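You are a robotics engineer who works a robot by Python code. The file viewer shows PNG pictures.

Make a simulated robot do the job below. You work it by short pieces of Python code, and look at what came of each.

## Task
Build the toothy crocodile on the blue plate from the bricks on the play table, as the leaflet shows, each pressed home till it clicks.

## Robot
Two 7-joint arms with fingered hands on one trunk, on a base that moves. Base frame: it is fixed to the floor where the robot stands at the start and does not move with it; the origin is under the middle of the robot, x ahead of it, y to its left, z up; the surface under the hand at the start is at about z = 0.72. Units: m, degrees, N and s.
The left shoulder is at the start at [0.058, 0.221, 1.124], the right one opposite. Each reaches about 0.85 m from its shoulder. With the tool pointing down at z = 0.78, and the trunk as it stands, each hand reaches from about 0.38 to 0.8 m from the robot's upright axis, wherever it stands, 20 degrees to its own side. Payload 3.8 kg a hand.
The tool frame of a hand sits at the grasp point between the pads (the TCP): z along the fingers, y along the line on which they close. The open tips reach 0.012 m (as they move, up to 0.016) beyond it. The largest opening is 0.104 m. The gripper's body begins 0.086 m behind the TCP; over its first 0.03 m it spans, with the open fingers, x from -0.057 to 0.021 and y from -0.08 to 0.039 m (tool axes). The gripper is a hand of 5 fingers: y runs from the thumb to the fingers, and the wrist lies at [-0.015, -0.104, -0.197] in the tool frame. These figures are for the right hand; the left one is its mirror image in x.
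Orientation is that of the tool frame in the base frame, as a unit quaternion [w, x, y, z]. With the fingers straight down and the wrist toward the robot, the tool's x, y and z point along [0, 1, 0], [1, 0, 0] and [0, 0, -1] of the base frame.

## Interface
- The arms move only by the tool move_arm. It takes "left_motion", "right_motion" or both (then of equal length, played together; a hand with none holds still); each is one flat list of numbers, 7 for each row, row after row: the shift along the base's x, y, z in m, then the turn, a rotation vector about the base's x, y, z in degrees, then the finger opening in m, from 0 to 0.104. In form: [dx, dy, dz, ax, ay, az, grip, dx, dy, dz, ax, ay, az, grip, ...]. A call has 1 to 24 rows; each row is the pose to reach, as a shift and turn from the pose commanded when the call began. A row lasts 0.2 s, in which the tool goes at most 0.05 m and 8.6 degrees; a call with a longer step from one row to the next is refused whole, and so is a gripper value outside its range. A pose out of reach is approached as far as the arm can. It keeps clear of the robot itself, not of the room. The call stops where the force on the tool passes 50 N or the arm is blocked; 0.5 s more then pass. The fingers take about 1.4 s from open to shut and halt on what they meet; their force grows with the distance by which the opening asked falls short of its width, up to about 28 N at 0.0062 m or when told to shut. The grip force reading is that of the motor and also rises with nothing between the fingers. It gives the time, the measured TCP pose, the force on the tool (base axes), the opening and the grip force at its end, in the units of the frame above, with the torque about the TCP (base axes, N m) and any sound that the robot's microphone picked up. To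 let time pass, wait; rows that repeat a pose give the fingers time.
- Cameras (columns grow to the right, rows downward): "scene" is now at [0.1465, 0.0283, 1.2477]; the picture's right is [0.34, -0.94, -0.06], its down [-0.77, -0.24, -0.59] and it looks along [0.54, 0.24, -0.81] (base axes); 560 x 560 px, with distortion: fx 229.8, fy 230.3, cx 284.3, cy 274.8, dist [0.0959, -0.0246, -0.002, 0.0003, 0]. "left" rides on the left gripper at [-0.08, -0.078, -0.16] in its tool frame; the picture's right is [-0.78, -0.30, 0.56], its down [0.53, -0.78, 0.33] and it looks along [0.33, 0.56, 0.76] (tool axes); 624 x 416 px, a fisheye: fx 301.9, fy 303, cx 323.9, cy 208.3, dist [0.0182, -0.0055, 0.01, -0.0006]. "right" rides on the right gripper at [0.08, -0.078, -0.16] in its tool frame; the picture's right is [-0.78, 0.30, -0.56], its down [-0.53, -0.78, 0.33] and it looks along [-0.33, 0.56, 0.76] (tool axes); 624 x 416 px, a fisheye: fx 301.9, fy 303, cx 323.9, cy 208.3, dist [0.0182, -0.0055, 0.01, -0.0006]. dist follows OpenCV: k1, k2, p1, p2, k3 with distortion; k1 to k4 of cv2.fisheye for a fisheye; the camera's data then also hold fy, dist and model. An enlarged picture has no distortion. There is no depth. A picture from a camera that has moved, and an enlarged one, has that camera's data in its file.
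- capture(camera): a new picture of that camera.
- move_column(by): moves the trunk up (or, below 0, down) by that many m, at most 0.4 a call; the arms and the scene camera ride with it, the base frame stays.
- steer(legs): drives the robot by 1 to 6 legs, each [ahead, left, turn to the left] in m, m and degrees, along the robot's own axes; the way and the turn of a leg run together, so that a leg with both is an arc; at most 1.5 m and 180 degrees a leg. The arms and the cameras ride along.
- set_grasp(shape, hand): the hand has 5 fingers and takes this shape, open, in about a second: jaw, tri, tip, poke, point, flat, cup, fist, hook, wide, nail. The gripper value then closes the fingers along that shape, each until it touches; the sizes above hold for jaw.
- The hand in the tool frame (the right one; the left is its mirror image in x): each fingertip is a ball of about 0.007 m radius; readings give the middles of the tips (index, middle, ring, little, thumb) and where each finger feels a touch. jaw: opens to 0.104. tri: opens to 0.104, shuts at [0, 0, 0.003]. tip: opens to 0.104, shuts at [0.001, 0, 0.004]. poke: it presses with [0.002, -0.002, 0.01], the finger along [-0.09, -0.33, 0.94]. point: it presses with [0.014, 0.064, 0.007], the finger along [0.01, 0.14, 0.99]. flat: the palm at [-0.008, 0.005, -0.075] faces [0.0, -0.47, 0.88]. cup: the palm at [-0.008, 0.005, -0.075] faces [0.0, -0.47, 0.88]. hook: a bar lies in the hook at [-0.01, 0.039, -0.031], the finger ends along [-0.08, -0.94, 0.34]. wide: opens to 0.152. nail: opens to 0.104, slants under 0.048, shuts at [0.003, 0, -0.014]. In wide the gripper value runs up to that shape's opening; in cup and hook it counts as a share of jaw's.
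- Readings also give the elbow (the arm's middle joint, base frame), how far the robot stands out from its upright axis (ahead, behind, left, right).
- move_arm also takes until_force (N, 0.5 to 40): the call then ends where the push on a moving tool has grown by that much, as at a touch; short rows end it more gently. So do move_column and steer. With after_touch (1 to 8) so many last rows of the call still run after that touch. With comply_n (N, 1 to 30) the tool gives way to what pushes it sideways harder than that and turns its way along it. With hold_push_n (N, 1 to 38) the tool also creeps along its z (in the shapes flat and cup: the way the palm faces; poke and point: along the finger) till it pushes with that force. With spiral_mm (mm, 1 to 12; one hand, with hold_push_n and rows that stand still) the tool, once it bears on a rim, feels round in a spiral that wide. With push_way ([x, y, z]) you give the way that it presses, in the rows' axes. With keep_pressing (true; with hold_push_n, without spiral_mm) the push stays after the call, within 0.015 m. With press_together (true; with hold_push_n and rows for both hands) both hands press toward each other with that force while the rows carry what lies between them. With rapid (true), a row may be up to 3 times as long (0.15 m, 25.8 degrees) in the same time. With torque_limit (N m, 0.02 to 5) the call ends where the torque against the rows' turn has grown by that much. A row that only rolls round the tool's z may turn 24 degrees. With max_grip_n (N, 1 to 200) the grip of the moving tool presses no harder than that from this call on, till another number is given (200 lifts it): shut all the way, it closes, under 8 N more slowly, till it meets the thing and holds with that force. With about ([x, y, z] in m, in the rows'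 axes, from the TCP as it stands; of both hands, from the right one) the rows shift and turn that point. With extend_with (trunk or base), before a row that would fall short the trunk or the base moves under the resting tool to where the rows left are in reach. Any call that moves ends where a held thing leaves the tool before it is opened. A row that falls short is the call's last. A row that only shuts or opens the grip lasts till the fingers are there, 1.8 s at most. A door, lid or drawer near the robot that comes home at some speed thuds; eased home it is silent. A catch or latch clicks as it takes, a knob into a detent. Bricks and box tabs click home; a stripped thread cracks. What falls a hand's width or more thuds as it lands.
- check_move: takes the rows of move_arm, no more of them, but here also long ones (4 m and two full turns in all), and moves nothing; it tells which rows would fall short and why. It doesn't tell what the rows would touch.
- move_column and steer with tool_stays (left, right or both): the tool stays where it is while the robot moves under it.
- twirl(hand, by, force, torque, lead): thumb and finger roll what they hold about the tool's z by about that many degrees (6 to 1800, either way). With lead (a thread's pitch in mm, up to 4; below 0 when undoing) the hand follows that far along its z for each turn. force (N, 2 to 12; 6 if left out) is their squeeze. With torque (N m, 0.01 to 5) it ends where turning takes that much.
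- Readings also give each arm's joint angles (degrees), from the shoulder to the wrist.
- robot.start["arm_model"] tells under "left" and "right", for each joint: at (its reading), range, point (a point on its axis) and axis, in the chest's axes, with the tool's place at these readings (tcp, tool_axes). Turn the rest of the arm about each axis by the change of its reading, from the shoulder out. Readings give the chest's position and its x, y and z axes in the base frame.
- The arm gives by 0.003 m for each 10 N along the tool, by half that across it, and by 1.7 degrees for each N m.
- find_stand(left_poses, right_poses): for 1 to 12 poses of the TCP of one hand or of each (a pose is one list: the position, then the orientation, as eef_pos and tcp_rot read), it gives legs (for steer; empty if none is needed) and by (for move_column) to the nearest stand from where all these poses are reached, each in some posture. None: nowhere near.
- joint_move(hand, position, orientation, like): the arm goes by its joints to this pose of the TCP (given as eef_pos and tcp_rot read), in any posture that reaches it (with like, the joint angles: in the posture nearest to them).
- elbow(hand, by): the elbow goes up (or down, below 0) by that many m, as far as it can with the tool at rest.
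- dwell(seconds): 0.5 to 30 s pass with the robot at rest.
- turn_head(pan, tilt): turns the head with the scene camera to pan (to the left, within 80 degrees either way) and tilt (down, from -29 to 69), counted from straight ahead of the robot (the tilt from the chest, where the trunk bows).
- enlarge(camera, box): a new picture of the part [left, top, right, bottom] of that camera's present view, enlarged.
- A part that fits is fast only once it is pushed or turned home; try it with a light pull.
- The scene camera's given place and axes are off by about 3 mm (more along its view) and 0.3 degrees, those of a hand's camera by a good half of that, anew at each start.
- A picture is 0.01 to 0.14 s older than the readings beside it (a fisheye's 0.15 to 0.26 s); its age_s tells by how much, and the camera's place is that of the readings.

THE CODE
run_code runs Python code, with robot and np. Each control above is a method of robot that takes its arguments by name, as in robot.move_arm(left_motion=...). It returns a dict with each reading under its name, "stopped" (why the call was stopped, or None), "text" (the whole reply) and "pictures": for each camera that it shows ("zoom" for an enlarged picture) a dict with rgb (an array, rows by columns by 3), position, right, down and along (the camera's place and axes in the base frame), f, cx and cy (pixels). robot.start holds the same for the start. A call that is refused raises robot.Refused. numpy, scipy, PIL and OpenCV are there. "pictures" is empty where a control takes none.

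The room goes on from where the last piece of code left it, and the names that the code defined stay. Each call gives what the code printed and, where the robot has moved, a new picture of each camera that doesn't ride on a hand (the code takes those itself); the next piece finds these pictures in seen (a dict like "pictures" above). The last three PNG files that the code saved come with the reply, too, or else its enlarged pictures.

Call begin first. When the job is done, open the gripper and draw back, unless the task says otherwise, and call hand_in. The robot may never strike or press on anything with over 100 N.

Request:
begin()

```text
The code runs in /workdir/runs/start0.
clock: 0.0
left_eef_pos: [0.4689, 0.3313, 0.9627]
left_tcp_rot: [-0.001, 0.708, 0.707, 0.0]
left_contact_force: [0.9, 0.1, 0.2]
left_moment: [0.02, -0.01, -0.01]
left_opening: 0.1038
left_grasp_force: 0.0
left_shape: jaw
left_fingertips: [[-0.0062, 0.0583, 0.0028], [0.0111, 0.059, 0.0042], [0.028, 0.06, 0.0003], [0.043, 0.057, -0.019], [0.0006, -0.0589, 0.0025]]
left_joint angles: [24.7, 45.1, 10.5, 126.8, 46.7, -101.2, 19.1]
left_elbow: [0.1373, 0.4326, 0.935]
right_eef_pos: [0.4876, -0.1048, 0.9475]
right_tcp_rot: [0.0, 0.707, 0.707, 0.0]
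right_contact_force: [0.8, -0.7, 0.7]
right_moment: [-0.04, 0.02, 0.0]
right_opening: 0.1033
right_grasp_force: 0.0
right_shape: jaw
right_fingertips: [[0.0053, 0.0573, 0.003], [-0.0115, 0.0594, 0.004], [-0.0281, 0.0589, 0.0003], [-0.0429, 0.0575, -0.0196], [-0.0003, -0.059, 0.0028]]
right_joint angles: [40.7, 9.9, -23.6, 124.7, 7.4, -115.2, 27.8]
right_elbow: [0.2318, -0.2623, 0.8886]
trunk travel left (down, up): [-0.204, 0.252]
robot x, y, heading: [-0.0012, 0.0013, 0.3]
stands out: [0.564, 0.316, 0.508, 0.324]
chest position: [0.0191, 0.001, 1.1292]
chest axes: [[0.986, 0.0, -0.167], [0.0, 1.0, -0.0001], [0.167, 0.0001, 0.986]]
head pan, tilt: [20.2, 44.9]
at 0 s; pictures: scene
```

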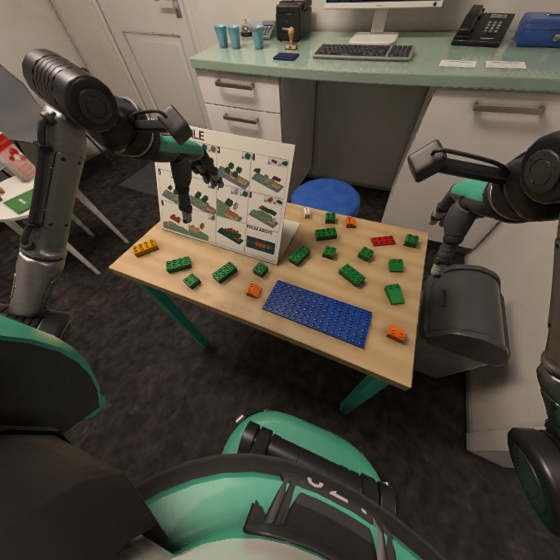

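```python
import numpy as np, cv2, json
from PIL import Image
print(robot.start.keys())
print(robot.start['arm_model'])
def save(p,name):
    Image.fromarray(np.asarray(p['rgb']).astype(np.uint8)).save(name)
r=robot.capture(camera='left'); save(r['pictures']['left'],'l.png')
print({k:v for k,v in r['pictures']['left'].items() if k!='rgb'})
r=robot.capture(camera='right'); save(r['pictures']['right'],'r.png')
r=robot.enlarge(camera='scene',box=[150,120,310,280]); save(r['pictures']['zoom'],'z.png')
print({k:v for k,v in r['pictures']['zoom'].items() if k!='rgb'}, r['pictures']['zoom']['rgb'].shape)
print(r['text'])
```

```text
dict_keys(['stopped', 'text', 'clock', 'left_eef_pos', 'left_tcp_rot', 'left_contact_force', 'left_moment', 'left_opening', 'left_grasp_force', 'left_shape', 'left_fingertips', 'left_joint angles', 'left_elbow', 'right_eef_pos', 'right_tcp_rot', 'right_contact_force', 'right_moment', 'right_opening', 'right_grasp_force', 'right_shape', 'right_fingertips', 'right_joint angles', 'right_elbow', 'trunk travel left (down, up)', 'robot x, y, heading', 'stands out', 'chest position', 'chest axes', 'head pan, tilt', 'pictures', 'arm_model'])
{'left': {'at': [24.66, 45.09, 10.53, 126.76, 46.71, -101.18, 19.07], 'range': [[-66.0, 170.0], [-23.0, 147.0], [-147.0, 147.0], [2.0, 144.0], [-164.0, 164.0], [-115.0, 115.0], [-172.0, 172.0]], 'point': [[0.0397, 0.152, 0.0002], [0.0397, 0.221, 0.0002], [0.0655, 0.2831, -0.056], [0.1506, 0.4317, -0.1715], [0.2245, 0.4171, -0.0926], [0.3351, 0.3456, 0.0873], [0.3751, 0.3456, 0.0496]], 'axis': [[0.0, -1.0, -0.0001], [0.9087, 0.0, 0.4175], [-0.2947, -0.7083, 0.6414], [0.4567, -0.694, -0.5565], [-0.4961, 0.3206, -0.8069], [-0.2244, -0.9451, -0.2376], [-0.7267, -0.0001, 0.6869]], 'slides': [False, False, False, False, False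, False, False], 'tcp': [0.471, 0.3306, -0.0897], 'tool_axes': [[-0.0001, 1.0, 0.0001], [0.986, 0.0001, 0.167], [0.167, 0.0001, -0.986]]}, 'right': {'at': [40.74, 9.89, -23.57, 124.73, 7.35, -115.17, 27.76], 'range': [[-66.0, 170.0], [-23.0, 147.0], [-147.0, 147.0], [2.0, 144.0], [-164.0, 164.0], [-115.0, 115.0], [-172.0, 172.0]], 'point': [[0.0397, -0.1522, 0.0002], [0.0397, -0.2212, 0.0002], [0.096, -0.2362, -0.0652], [0.2494, -0.2597, -0.2016], [0.3028, -0.213, -0.1188], [0.3565, -0.119, 0.0762], [0.3965, -0.119, 0.0384]], 'axis': [[0.0, -1.0, -0.0001], [-0.7575, 0.0, -0.6528], [0.6431, -0.1717, -0.7463], [0.2001, -0.903, 0.3802], [0.2411, 0.4215, 0.8742], [0.3199, -0.8849, 0.3384], [0.7267, 0.0, -0.6869]], 'slides': [False, False, False, False, False, False, False], 'tcp': [0.4925, -0.104, -0.1008], 'tool_axes': [[0.0001, 1.0, 0.0001], [0.986, -0.0001, 0.167], [0.167, 0.0001, -0.986]]}}
{'position': array([0.3906, 0.2499, 1.1233]), 'right': array([-0.2959, -0.776 , -0.5571]), 'down': array([-0.7767,  0.5349, -0.3325]), 'along': array([ 0.556 ,  0.3343, -0.761 ]), 'f': 301.9, 'cx': 323.9, 'cy': 208.3, 'fy': 303.0, 'dist': array([ 0.0182, -0.0055,  0.01  , -0.0006]), 'model': 'fisheye', 'age_s': 0.214}
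{'position': array([0.1465, 0.0283, 1.2477]), 'right': array([ 0.3409, -0.9383, -0.0577]), 'down': array([-0.7711, -0.244 , -0.5881]), 'along': array([ 0.5377,  0.2449, -0.8068]), 'f': 823.1, 'cx': 467.9, 'cy': 536.4, 'age_s': 0.086} (560, 560, 3)
3.58 times; it has an f, cx and cy of its own
at 0 s; pictures: l.png, r.png, z.png
```

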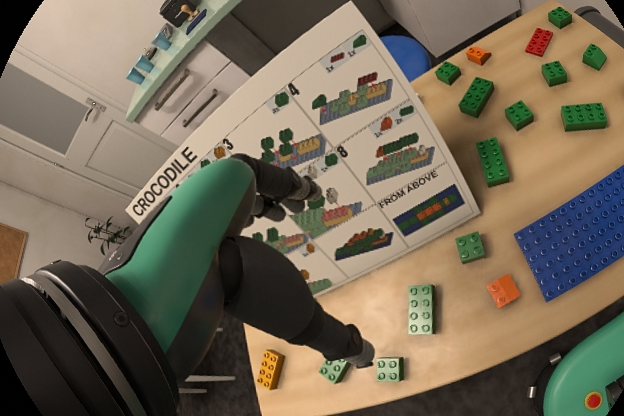

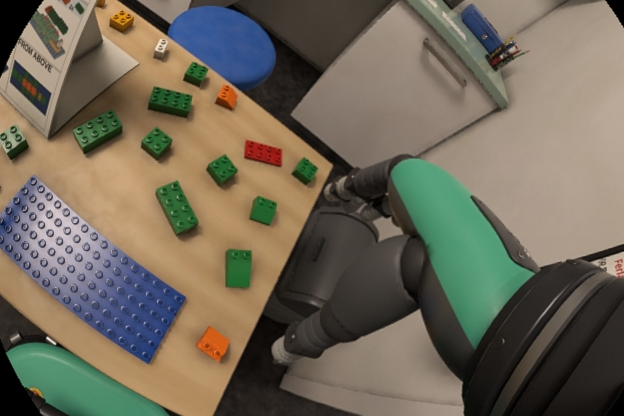

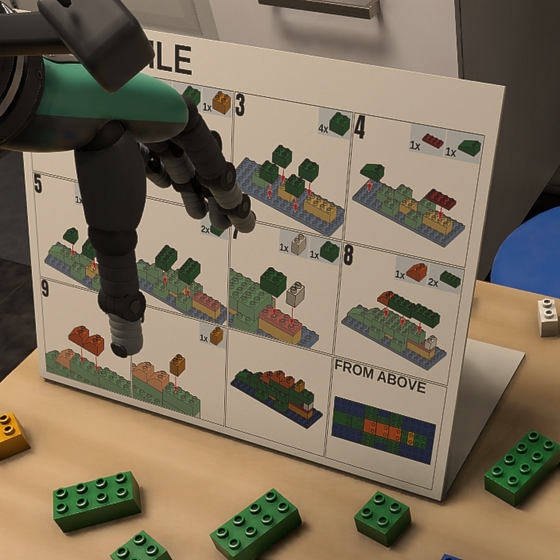

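```python
from scipy.spatial.transform import Rotation as Rot
import time
def ray(p,u,v):
    f=p['f']; fy=p.get('fy',f)
    pts=np.array([[[u,v]]],dtype=np.float64)
    K=np.array([[f,0,p['cx']],[0,fy,p['cy']],[0,0,1]])
    d=p.get('dist',None)
    if d is None:
        x,y=(u-p['cx'])/f,(v-p['cy'])/fy
    elif p.get('model')=='fisheye':
        x,y=cv2.fisheye.undistortPoints(pts,K,np.array(d,dtype=float))[0,0]
    else:
        x,y=cv2.undistortPointsIter(pts,K,np.array(d,dtype=float),None,None,(3,50,1e-9))[0,0]
    w=np.array(p['right'])*x+np.array(p['down'])*y+np.array(p['along'])
    return w/np.linalg.norm(w)
def hit(p,u,v,z):
    w=ray(p,u,v); o=np.array(p['position'])
    return o+w*(z-o[2])/w[2]
def proj(p,P):
    P=np.atleast_2d(np.array(P,dtype=float))-np.array(p['position'])
    C=np.stack([P@np.array(p['right']),P@np.array(p['down']),P@np.array(p['along'])],1)
    f=p['f']; fy=p.get('fy',f)
    K=np.array([[f,0,p['cx']],[0,fy,p['cy']],[0,0,1]])
    d=p.get('dist',None)
    if d is None:
        return np.stack([C[:,0]/C[:,2]*f+p['cx'],C[:,1]/C[:,2]*fy+p['cy']],1)
    if p.get('model')=='fisheye':
        return cv2.fisheye.projectPoints(C.reshape(-1,1,3),np.zeros(3),np.zeros(3),K,np.array(d,dtype=float))[0][:,0]
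    return cv2.projectPoints(C,np.zeros(3),np.zeros(3),K,np.array(d,dtype=float))[0][:,0]
def tri(obs):
    A=np.zeros((3,3));b=np.zeros(3)
    for p,u,v in obs:
        w=ray(p,u,v);M=np.eye(3)-np.outer(w,w);A+=M;b+=M@np.array(p['position'])
    X=np.linalg.solve(A,b)
    return X,[np.round(proj(p,X)[0]-[u,v],1) for p,u,v in obs]
S0=robot.start['pictures']['scene']
print({k:v for k,v in S0.items() if k!='rgb'})
L0=robot.capture(camera='left')['pictures']['left']
R0=robot.capture(camera='right')['pictures']['right']
print(tri([(S0,263,307),(L0,547,301)]))
print(tri([(S0,277,281),(L0,515,234),(R0,33,175)]))
print(tri([(S0,372,312),(R0,186,297)]))
print(tri([(S0,364,347),(R0,149,363)]))
print('leaflet',tri([(S0,277,262),(L0,481,214),(R0,48,137)]))
print('leaflet top',tri([(S0,295,144),(L0,352,2)]))
for uv in [(109,268),(411,388),(429,233),(160,229)]:
    print(uv,hit(S0,*uv,0.72))
```

```text
{'position': array([0.1465, 0.0283, 1.2477]), 'right': array([ 0.3409, -0.9383, -0.0577]), 'down': array([-0.7711, -0.244 , -0.5881]), 'along': array([ 0.5377,  0.2449, -0.8068]), 'f': 229.8, 'cx': 284.3, 'cy': 274.8, 'fy': 230.3, 'dist': array([ 0.0959, -0.0246, -0.002 ,  0.0003,  0.    ]), 'model': 'radial', 'age_s': 0.086}
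(array([0.38266309, 0.20083752, 0.72925413]), [array([ 1.1, -0.5]), array([-0.7,  2.6])])
(array([0.4776043 , 0.19473563, 0.71938685]), [array([ 2.7, -0.9]), array([-2.4,  3.4]), array([-2.2,  1.1])])
(array([ 0.46596358, -0.06154301,  0.70452216]), [array([1.4, 0.5]), array([-2.1, -1.5])])
(array([ 0.36836179, -0.05480592,  0.70966604]), [array([1.4, 0.6]), array([-2.1, -1.5])])
leaflet (array([0.52953084, 0.21629136, 0.72555627]), [array([1.9, 1.1]), array([-2.2, -0.9]), array([-3.2, -1. ])])
leaflet top (array([0.66438805, 0.20673931, 0.99085359]), [array([ 0., -0.]), array([0.1, 0.1])])
(109, 268) [0.36471457 0.68905164 0.72      ]
(411, 388) [ 0.31358887 -0.14557315  0.72      ]
(429, 233) [ 0.77432969 -0.17370394  0.72      ]
(160, 229) [0.55001052 0.65359495 0.72      ]
at 0 s; pictures: none, as the robot has not moved
```

```python
ST=dict(robot.start)
def upd(r):
    global ST
    for k,v in r.items():
        if k not in('pictures',): ST[k]=v
    return r
def pose(h):
    q=ST[h+'_tcp_rot']
    return np.array(ST[h+'_eef_pos'],float),Rot.from_quat([q[1],q[2],q[3],q[0]])
def quat(R):
    q=R.as_quat(); return [float(q[3]),float(q[0]),float(q[1]),float(q[2])]
CMD={h:pose(h) for h in('left','right')}
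GRIP={'left':0.104,'right':0.104}
def brief(r,h):
    print(h,'pos',r[h+'_eef_pos'],'rot',r[h+'_tcp_rot'],'F',r[h+'_contact_force'],'M',r[h+'_moment'],'open',r[h+'_opening'],'gf',r[h+'_grasp_force'],'stopped',r['stopped'],'t',r['clock'])
rows=[]
for i in range(1,8):
    rows+=list(np.array([-0.08,0.22,0.05])*i/7)+[0,0,0,0.104]
print(robot.check_move(left_motion=rows)['text'])
r=upd(robot.move_arm(left_motion=rows)); print(r['text'])
print(r['pictures'].keys())
z=robot.enlarge(camera='scene',box=[150,120,305,275])['pictures']['zoom']; save(z,'z.png')
```

```text
every row is in reach
left fingertips at the last pose, as now bent (base frame): [[0.446, 0.545, 1.01], [0.447, 0.562, 1.009], [0.448, 0.579, 1.013], [0.445, 0.594, 1.032], [0.329, 0.551, 1.011]]
clock: 2.0
left_eef_pos: [0.3878, 0.5498, 1.0128]
left_tcp_rot: [0.0, 0.708, 0.707, -0.001]
left_contact_force: [-0.4, 0.4, 0.1]
left_moment: [0.02, 0.0, 0.02]
left_opening: 0.1038
left_grasp_force: 0.1
left_shape: jaw
left_fingertips: [[-0.0062, 0.0583, 0.0028], [0.0111, 0.059, 0.0042], [0.028, 0.06, 0.0003], [0.043, 0.057, -0.019], [0.0006, -0.0589, 0.0025]]
left_joint angles: [5.3, 56.3, 52.1, 106.1, 67.5, -101.5, -11.1]
left_elbow: [0.0678, 0.4757, 0.982]
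right_eef_pos: [0.4872, -0.1043, 0.9479]
right_tcp_rot: [-0.001, 0.707, 0.707, -0.001]
right_contact_force: [0.4, 0.5, 0.1]
right_moment: [0.03, -0.03, 0.03]
right_opening: 0.1033
right_grasp_force: 0.0
right_shape: jaw
right_fingertips: [[0.0053, 0.0573, 0.003], [-0.0115, 0.0594, 0.004], [-0.0281, 0.0589, 0.0003], [-0.0429, 0.0575, -0.0196], [-0.0003, -0.059, 0.0028]]
right_joint angles: [40.9, 9.9, -23.6, 124.7, 7.4, -115.3, 27.8]
right_elbow: [0.2312, -0.2595, 0.8903]
left joints allow a turn about the tool's z of: [70.0, -90.0]
trunk travel left (down, up): [-0.204, 0.252]
robot x, y, heading: [-0.0012, 0.0013, 0.3]
stands out: [0.564, 0.316, 0.614, 0.324]
chest position: [0.019, 0.0, 1.129]
chest axes: [[0.9857, 0.0, -0.1683], [0.0001, 1.0, 0.0001], [0.1683, -0.0001, 0.9857]]
head pan, tilt: [20.2, 44.9]
dict_keys([])
at 2 s; pictures: scene, z.png
```

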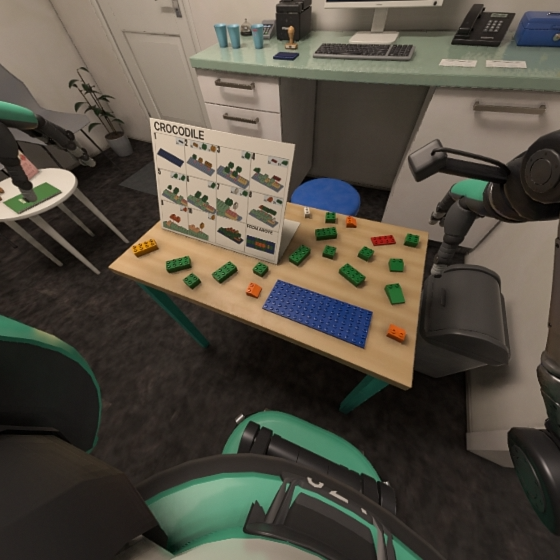

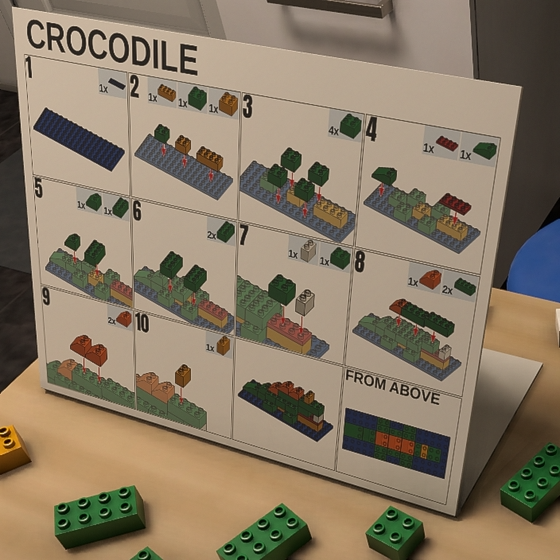

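```python
L1=robot.capture(camera='left')['pictures']['left']; save(L1,'l.png')
S1=seen['scene']
z=robot.enlarge(camera='scene',box=[155,135,225,205])['pictures']['zoom']; save(z,'z.png')
print(z['f'])
```

```text
1897.1
at 2 s; pictures: l.png, z.png
```

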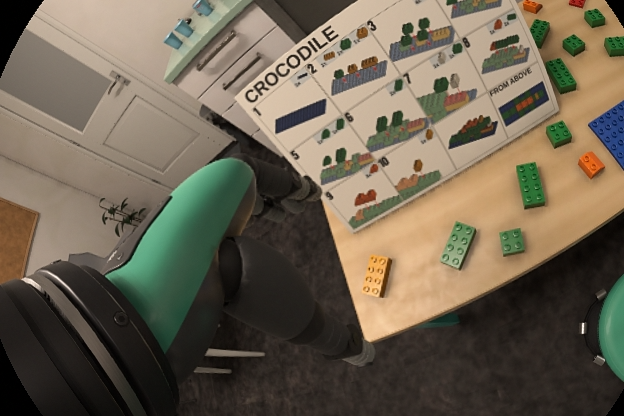

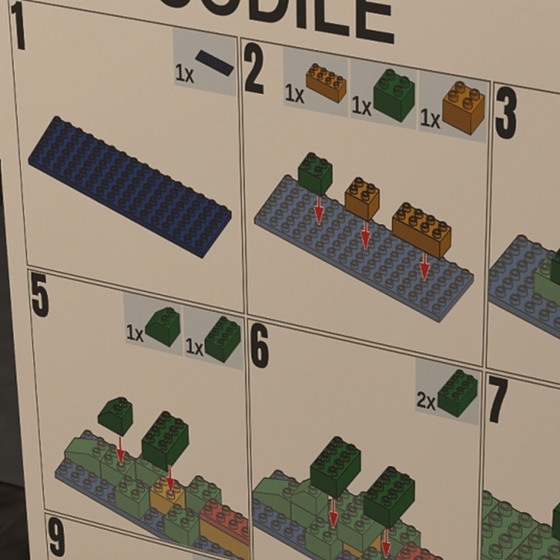

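```python
TL=tri([(S1,149.5,118.5),(L1,233,98)]);BL=tri([(S1,161.5,229),(L1,354,232),]);BR=tri([(S1,277,262),(L1,559,114),(L0,481,214)]);TR=tri([(S0,295,144),(L0,352,2)])
print(TL,BL,BR,TR,sep='\n')
TL,BL,BR,TR=[a[0] for a in (TL,BL,BR,TR)]
def warp_plane(p,O,U,V,w,h,interp=cv2.INTER_CUBIC):
    a,b=np.meshgrid((np.arange(w)+.5)/w,(np.arange(h)+.5)/h)
    P=O+a.reshape(-1,1)*U+b.reshape(-1,1)*V
    uv=proj(p,P).astype(np.float32)
    return cv2.remap(np.asarray(p['rgb']).astype(np.uint8),uv[:,0].reshape(h,w),uv[:,1].reshape(h,w),interp)
U=BR-BL;V=BL-TL
print(np.linalg.norm(U),np.linalg.norm(V),U@V, np.cross(V,U)/np.linalg.norm(np.cross(U,V)))
def zoom_on(cam,p,pts,minsz=0,pad=3):
    uv=proj(p,pts); lo=uv.min(0)-pad;hi=uv.max(0)+pad
    c=(lo+hi)/2; s=np.maximum((hi-lo)/2,minsz/2)
    H,W=p['rgb'].shape[:2]
    box=[max(0,c[0]-s[0]),max(0,c[1]-s[1]),min(W,c[0]+s[0]),min(H,c[1]+s[1])]
    return robot.enlarge(camera=cam,box=[int(round(b)) for b in box])['pictures']['zoom']
def panel(cam,p,i,j,sz=900):
    O=TL+U*(0.02+0.24*j)+V*(0.125+0.285*i); u=U*0.24; v=V*0.285
    O=O-0.04*u-0.04*v;u=u*1.08;v=v*1.08
    z=zoom_on(cam,p,[O,O+u,O+v,O+u+v],pad=0)
    print(z['rgb'].shape,z['f'])
    return warp_plane(z,O,u,v,sz,int(sz*np.linalg.norm(v)/np.linalg.norm(u)))
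Image.fromarray(panel('left',L1,0,1)).save('p2.png')
Image.fromarray(panel('left',L1,2,3)).save('p12.png')
```

```text
(array([0.68708881, 0.61815024, 0.99265093]), [array([-0.1, -0.9]), array([0.9, 0.9])])
(array([0.54003609, 0.62169049, 0.74284809]), [array([ 1. , -1.5]), array([1.1, 3.3])])
(array([0.52385216, 0.21833217, 0.73135752]), [array([0.3, 0.8]), array([ 0.1, -2.2]), array([-1.8,  1.9])])
(array([0.66438805, 0.20673931, 0.99085359]), [array([ 0., -0.]), array([0.1, 0.1])])
0.4038463592578113 0.28989394257793816 0.0038222794171354157 [-0.86146963  0.02010996  0.50741075]
(624, 624, 3) 1545.0
(624, 624, 3) 1361.3
at 2 s; pictures: p2.png, p12.png
```

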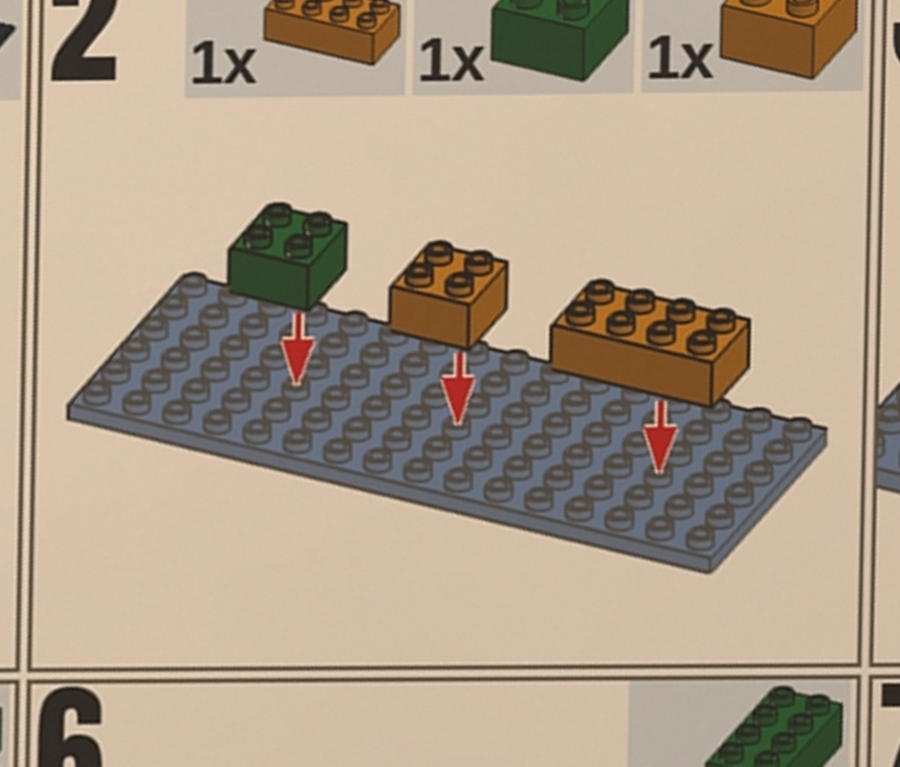

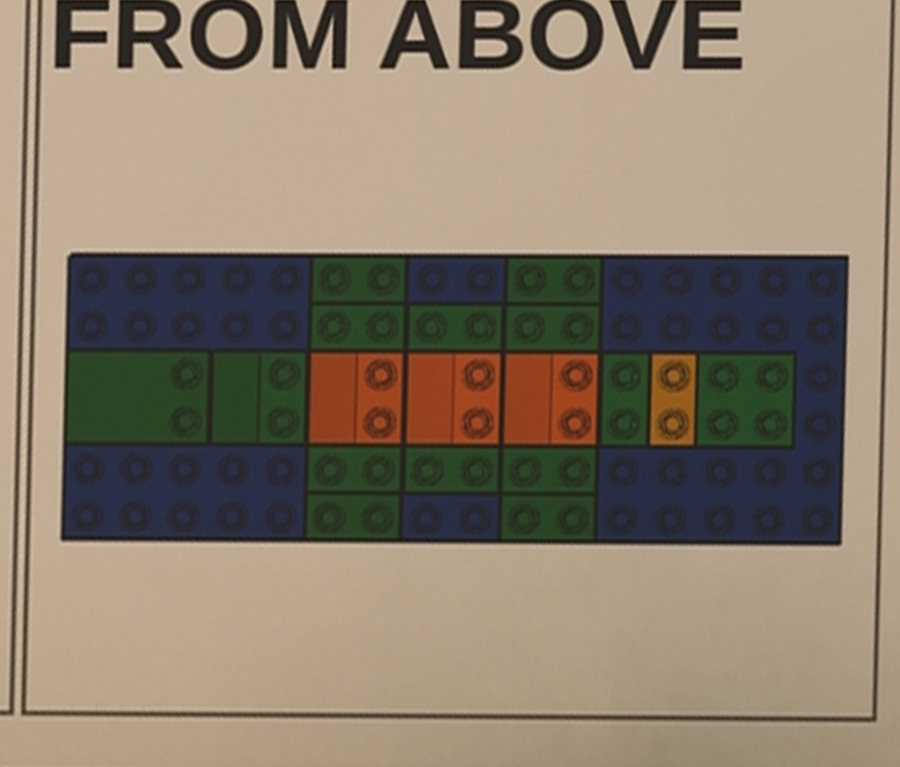

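```python
def panel(cam,p,i,j,sz=900):
    O=TL+U*(0.02+0.24*j)+V*(0.085+0.287*i); u=U*0.24; v=V*0.287
    O=O-0.03*u-0.04*v;u=u*1.06;v=v*1.08
    z=zoom_on(cam,p,[O,O+u,O+v,O+u+v],pad=0)
    im=warp_plane(z,O,u,v,sz,int(sz*np.linalg.norm(v)/np.linalg.norm(u)))
    return (255*(im/255.)**0.75).astype(np.uint8)
PAN={}
for i in range(3):
    for j in range(4):
        PAN[i*4+j+1]=panel('left',L1,i,j)
for k in (3,4,5): Image.fromarray(PAN[k]).save(f'p{k}.png')
```

```text
at 2 s; pictures: p3.png, p4.png, p5.png
```

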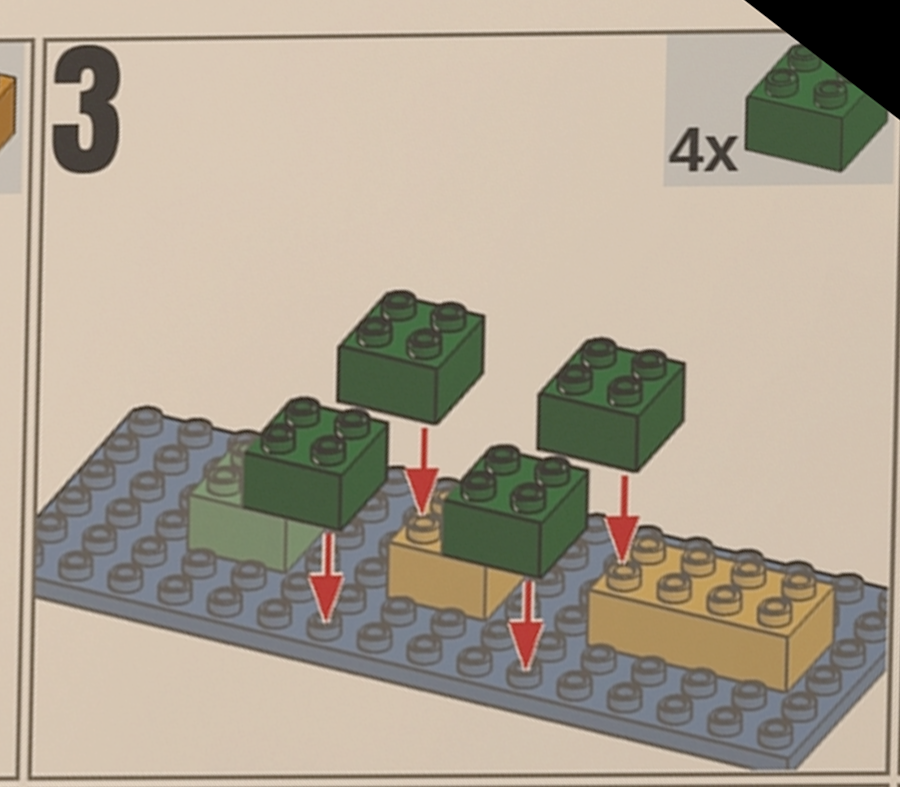

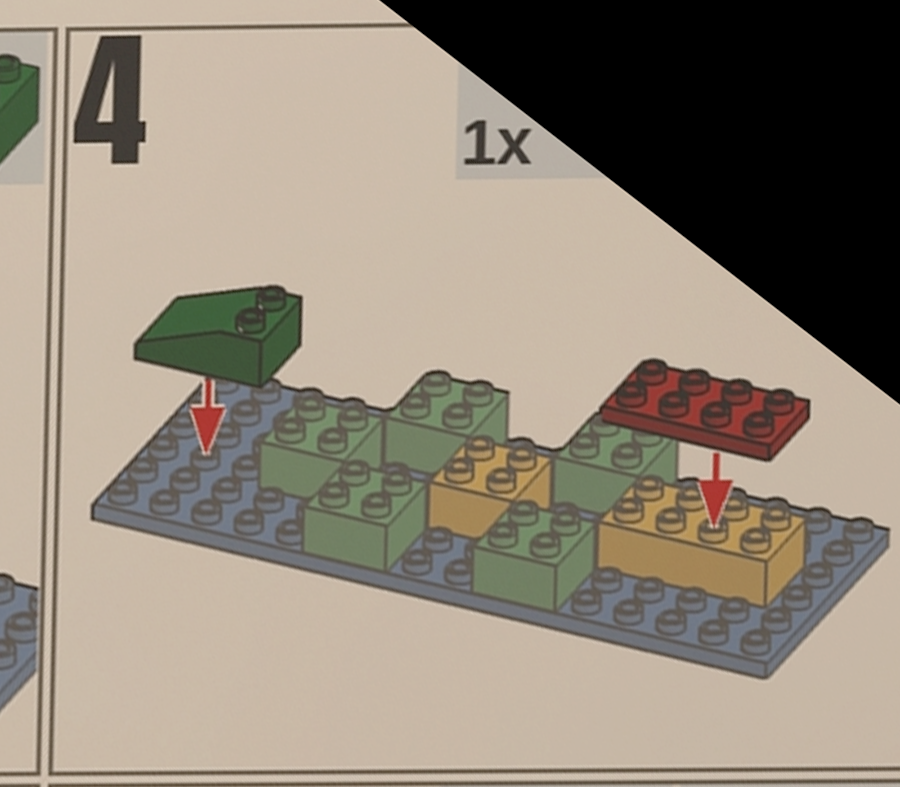

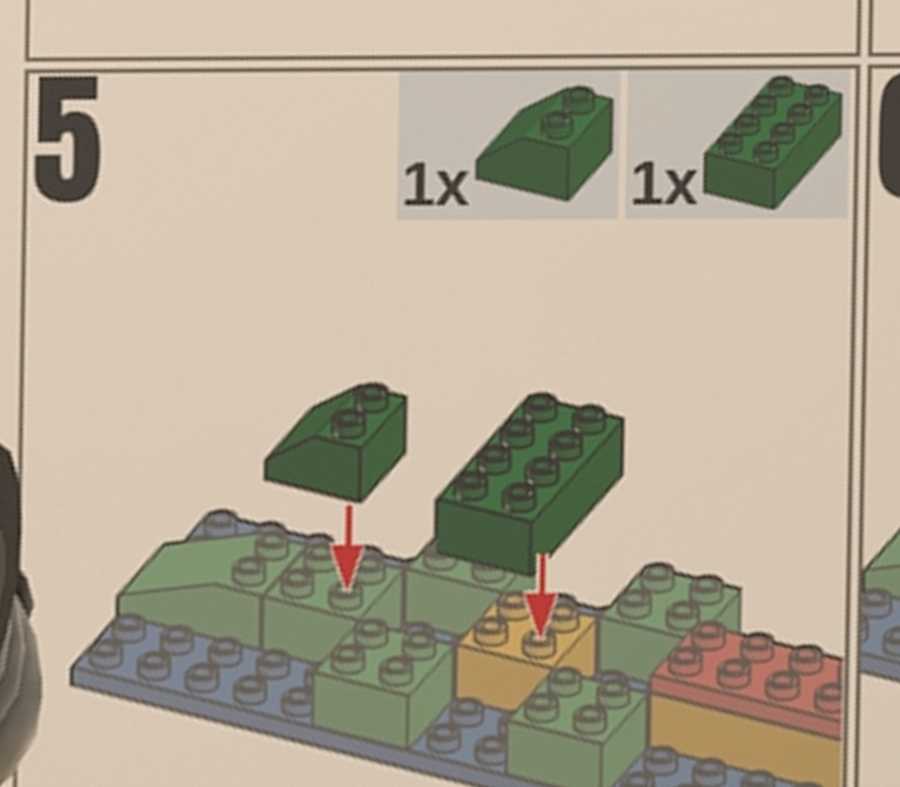

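```python
for k in (6,7,8): Image.fromarray(PAN[k]).save(f'p{k}.png')
```

```text
at 2 s; pictures: p6.png, p7.png, p8.png
```

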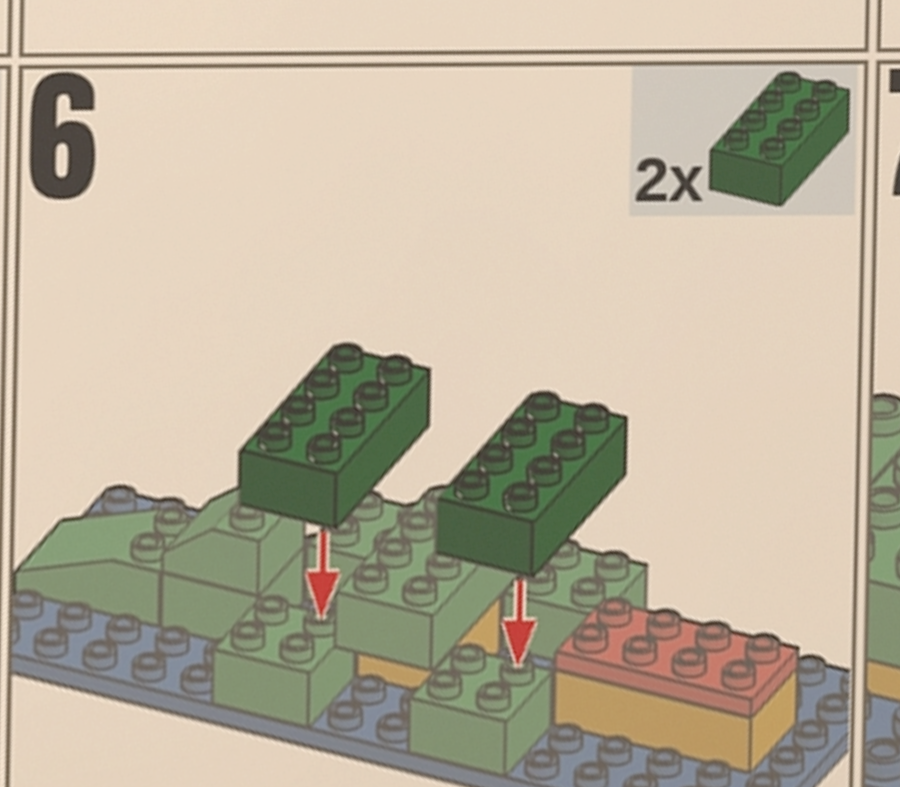

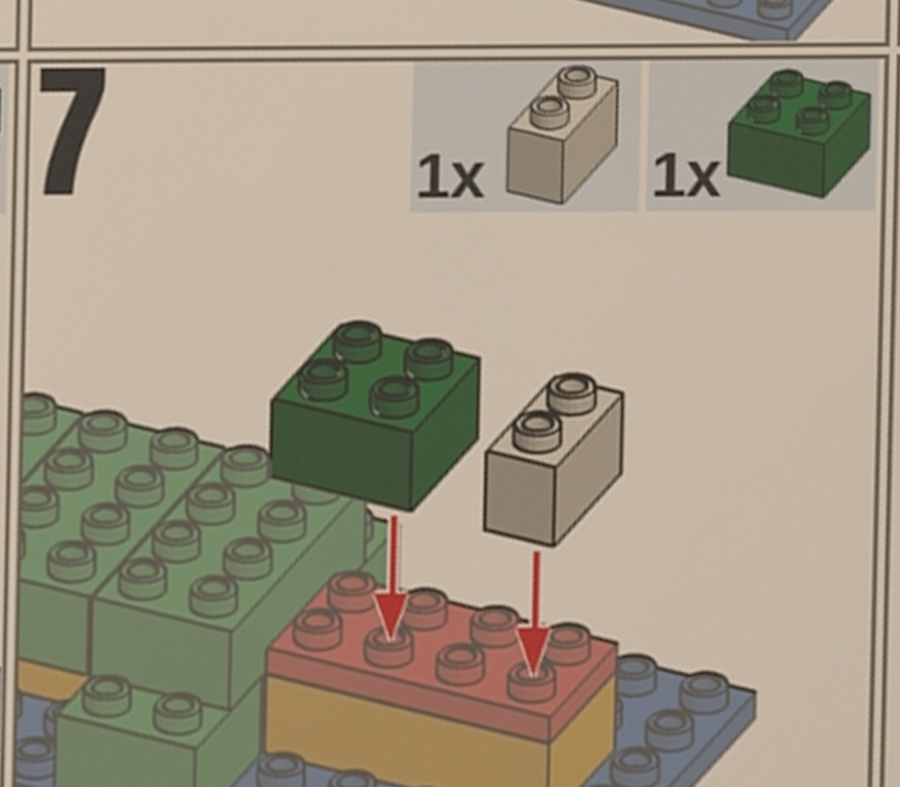

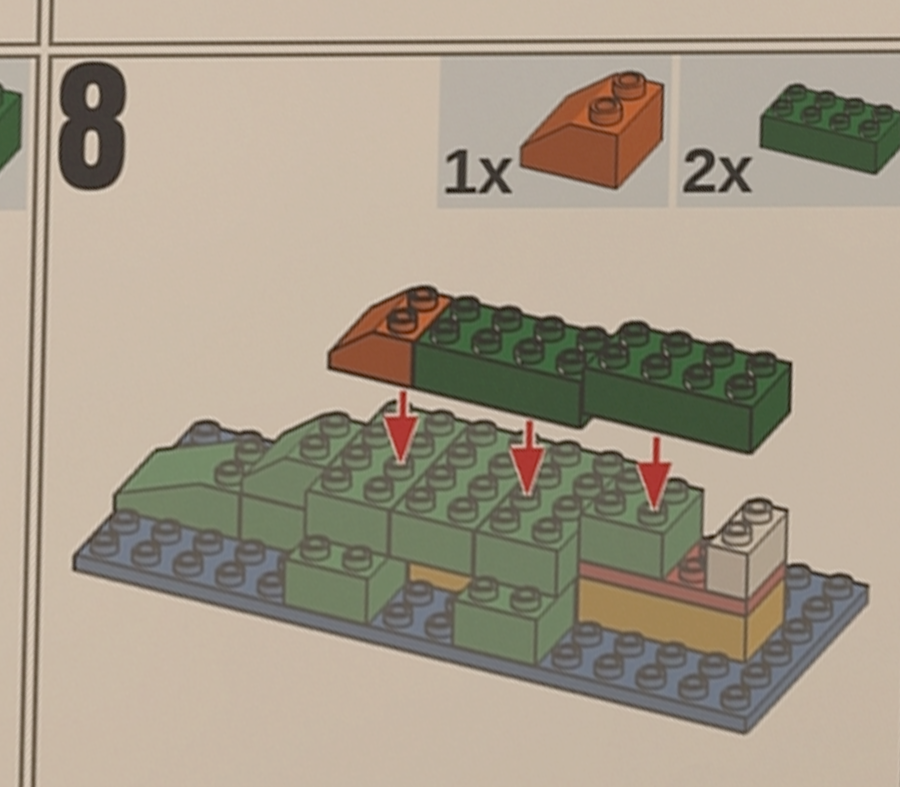

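```python
for k in (9,10,11): Image.fromarray(PAN[k]).save(f'p{k}.png')
```

```text
at 2 s; pictures: p9.png, p10.png, p11.png
```

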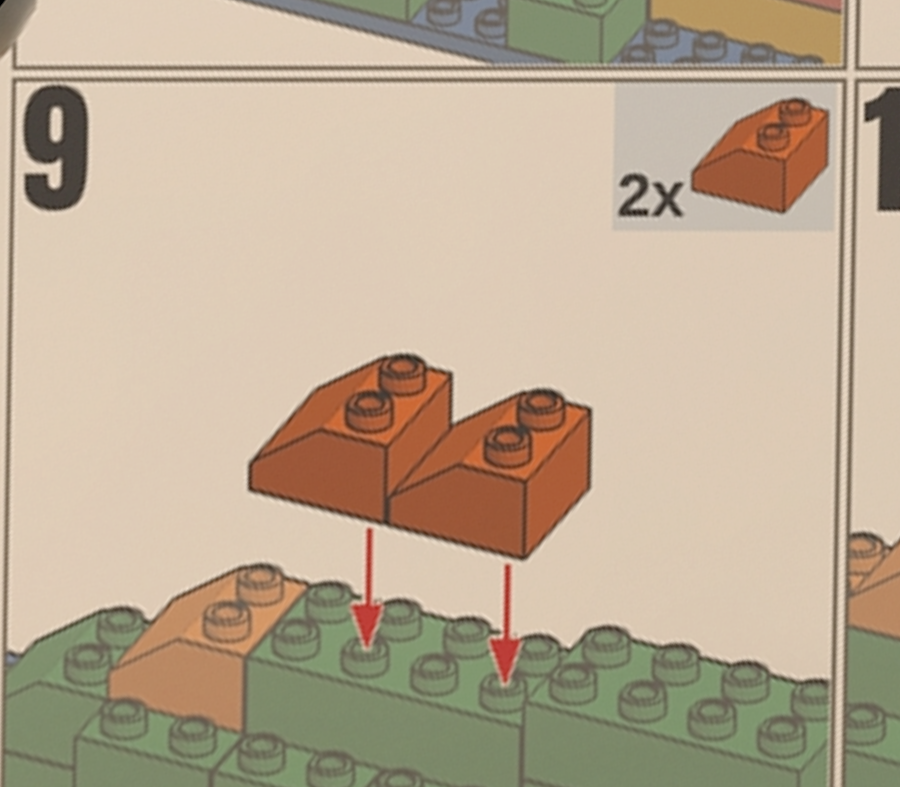

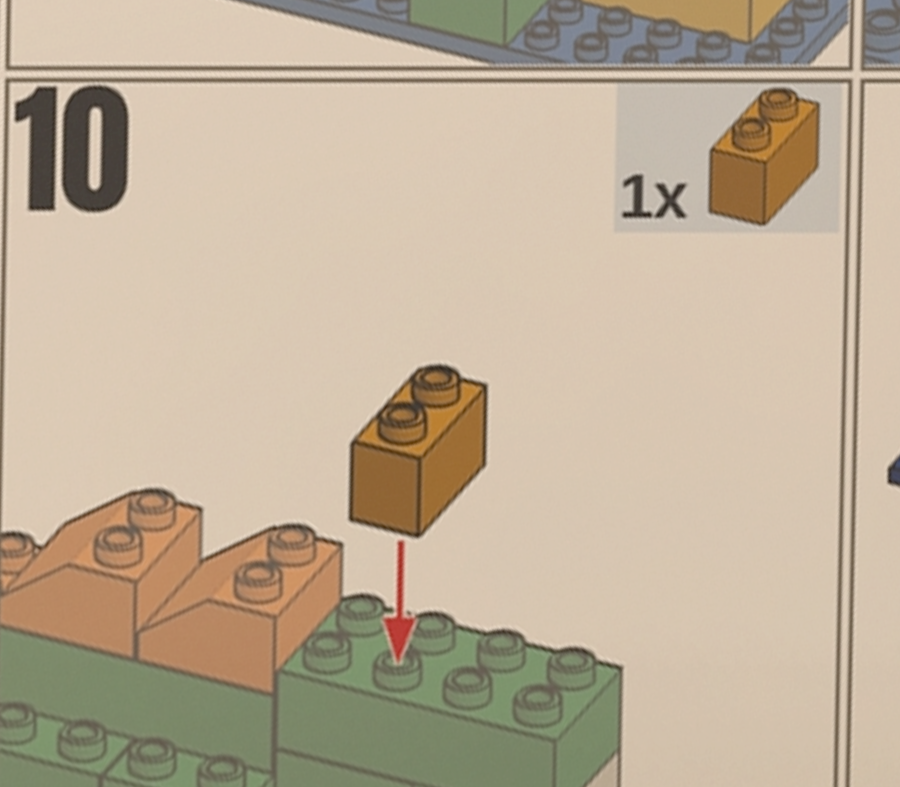

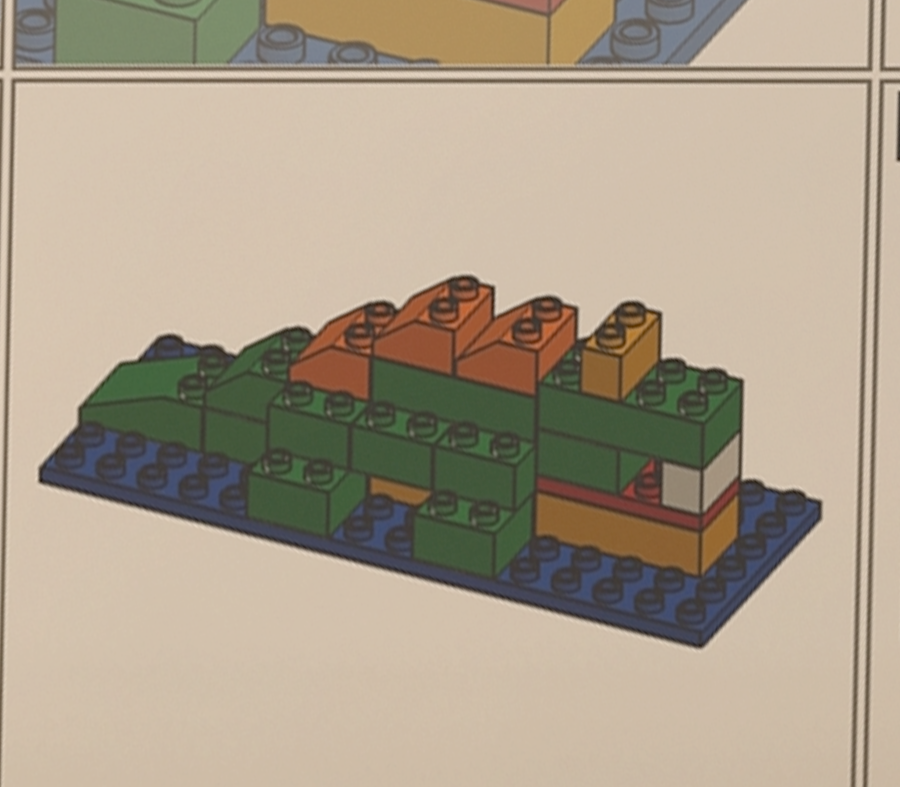

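```python
z=robot.enlarge(camera='scene',box=[260,190,440,370])['pictures']['zoom']; save(z,'z1.png')
z=robot.enlarge(camera='right',box=[0,0,200,170])['pictures']['zoom']; save(z,'z2.png')
z=robot.enlarge(camera='right',box=[140,120,340,380])['pictures']['zoom']; save(z,'z3.png')
```

```text
at 2 s; pictures: z1.png, z2.png, z3.png
```

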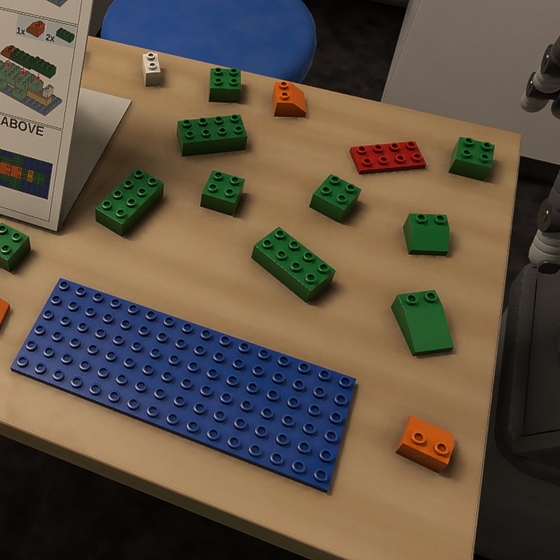

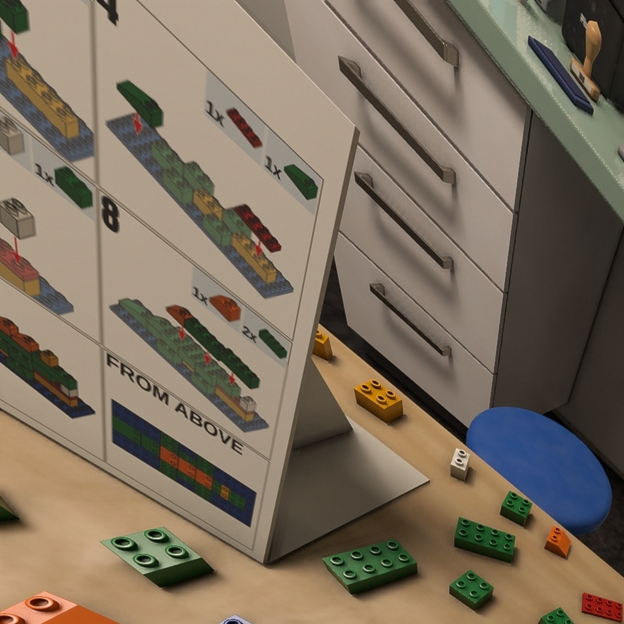

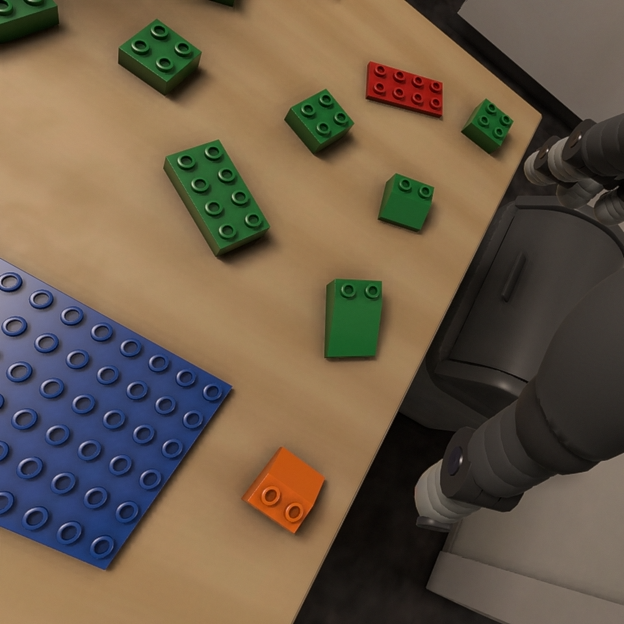

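```python
import datetime; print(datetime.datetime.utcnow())
for sh in ('tip','nail','tri'):
    r=upd(robot.set_grasp(shape=sh,hand='right'))
    print(sh,r['right_fingertips'],r['right_opening'])
    for g in (0.064,0.032,0.0):
        r=upd(robot.move_arm(right_motion=[0,0,0,0,0,0,g]))
        print(g,r['right_fingertips'],r['right_opening'],r['right_grasp_force'],r['clock'])
        if g==0.032:
            save(robot.capture(camera='right')['pictures']['right'],sh+'.png')
    r=upd(robot.move_arm(right_motion=[0,0,0,0,0,0,0.06]))
GRIP['right']=0.06
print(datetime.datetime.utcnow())
```

```text
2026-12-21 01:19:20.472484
tip [[0.0, 0.0586, 0.0024], [-0.0091, -0.0033, -0.0457], [-0.0263, -0.0072, -0.0535], [-0.0362, -0.0085, -0.0555], [-0.0003, -0.059, 0.0028]] 0.0976
0.064 [[-0.0001, 0.0381, 0.0039], [-0.0093, -0.0044, -0.047], [-0.024, -0.007, -0.0553], [-0.0359, -0.0085, -0.0616], [0.0007, -0.0392, 0.0029]] 0.065 0.0 4.7
0.032 [[-0.0003, 0.0165, 0.0029], [-0.0092, -0.0046, -0.048], [-0.025, -0.0067, -0.056], [-0.0354, -0.0077, -0.0635], [0.0, -0.0199, 0.0026]] 0.0286 0.1 6.0
0.0 [[0.0024, 0.002, 0.0051], [-0.0087, -0.0038, -0.0498], [-0.0256, -0.0069, -0.0573], [-0.0365, -0.0082, -0.064], [-0.0005, -0.0075, 0.0023]] 0.0 28.4 7.9
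nail [[-0.0001, 0.0573, 0.0028], [-0.0087, -0.0037, -0.0471], [-0.0253, -0.0075, -0.0547], [-0.0368, -0.0078, -0.0621], [0.0004, -0.0595, 0.0027]] 0.0969
0.064 [[-0.0003, 0.0393, -0.0017], [-0.0087, -0.0037, -0.0471], [-0.0245, -0.0069, -0.0567], [-0.0368, -0.0078, -0.0621], [0.0001, -0.0395, -0.0034]] 0.0642 0.0 11.8
0.032 [[0.002, 0.0226, -0.0145], [-0.0087, -0.0037, -0.0471], [-0.0247, -0.0067, -0.0554], [-0.0368, -0.0078, -0.0621], [0.0021, -0.0225, -0.0142]] 0.032 0.1 13.3
0.0 [[0.0037, 0.0047, -0.0135], [-0.0087, -0.0037, -0.0471], [-0.0247, -0.0067, -0.0554], [-0.0368, -0.0078, -0.0621], [0.0018, -0.0074, -0.0155]] 0.0 6.4 15.2
tri [[0.0085, 0.0573, 0.0022], [-0.0101, 0.0522, 0.0044], [-0.0247, -0.0067, -0.0554], [-0.0364, -0.0082, -0.0621], [0.0, -0.0596, 0.0016]] 0.0989
0.064 [[0.0085, 0.0386, 0.0035], [-0.0091, 0.0389, 0.004], [-0.0247, -0.0067, -0.0554], [-0.0367, -0.0081, -0.0616], [-0.0001, -0.0398, 0.002]] 0.0645 0.1 18.4
0.032 [[0.0082, 0.0229, 0.0041], [-0.0082, 0.0226, 0.0044], [-0.0247, -0.0067, -0.0554], [-0.0367, -0.0081, -0.0616], [-0.0008, -0.0228, 0.0033]] 0.0291 0.1 19.9
0.0 [[0.0085, 0.0038, 0.0048], [-0.0074, 0.0038, 0.0028], [-0.0244, -0.0068, -0.0568], [-0.0358, -0.0081, -0.0638], [-0.0005, -0.0018, 0.0021]] 0.0 28.4 21.6
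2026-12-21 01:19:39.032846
at 23 s; pictures: scene, tip.png, nail.png, tri.png
```

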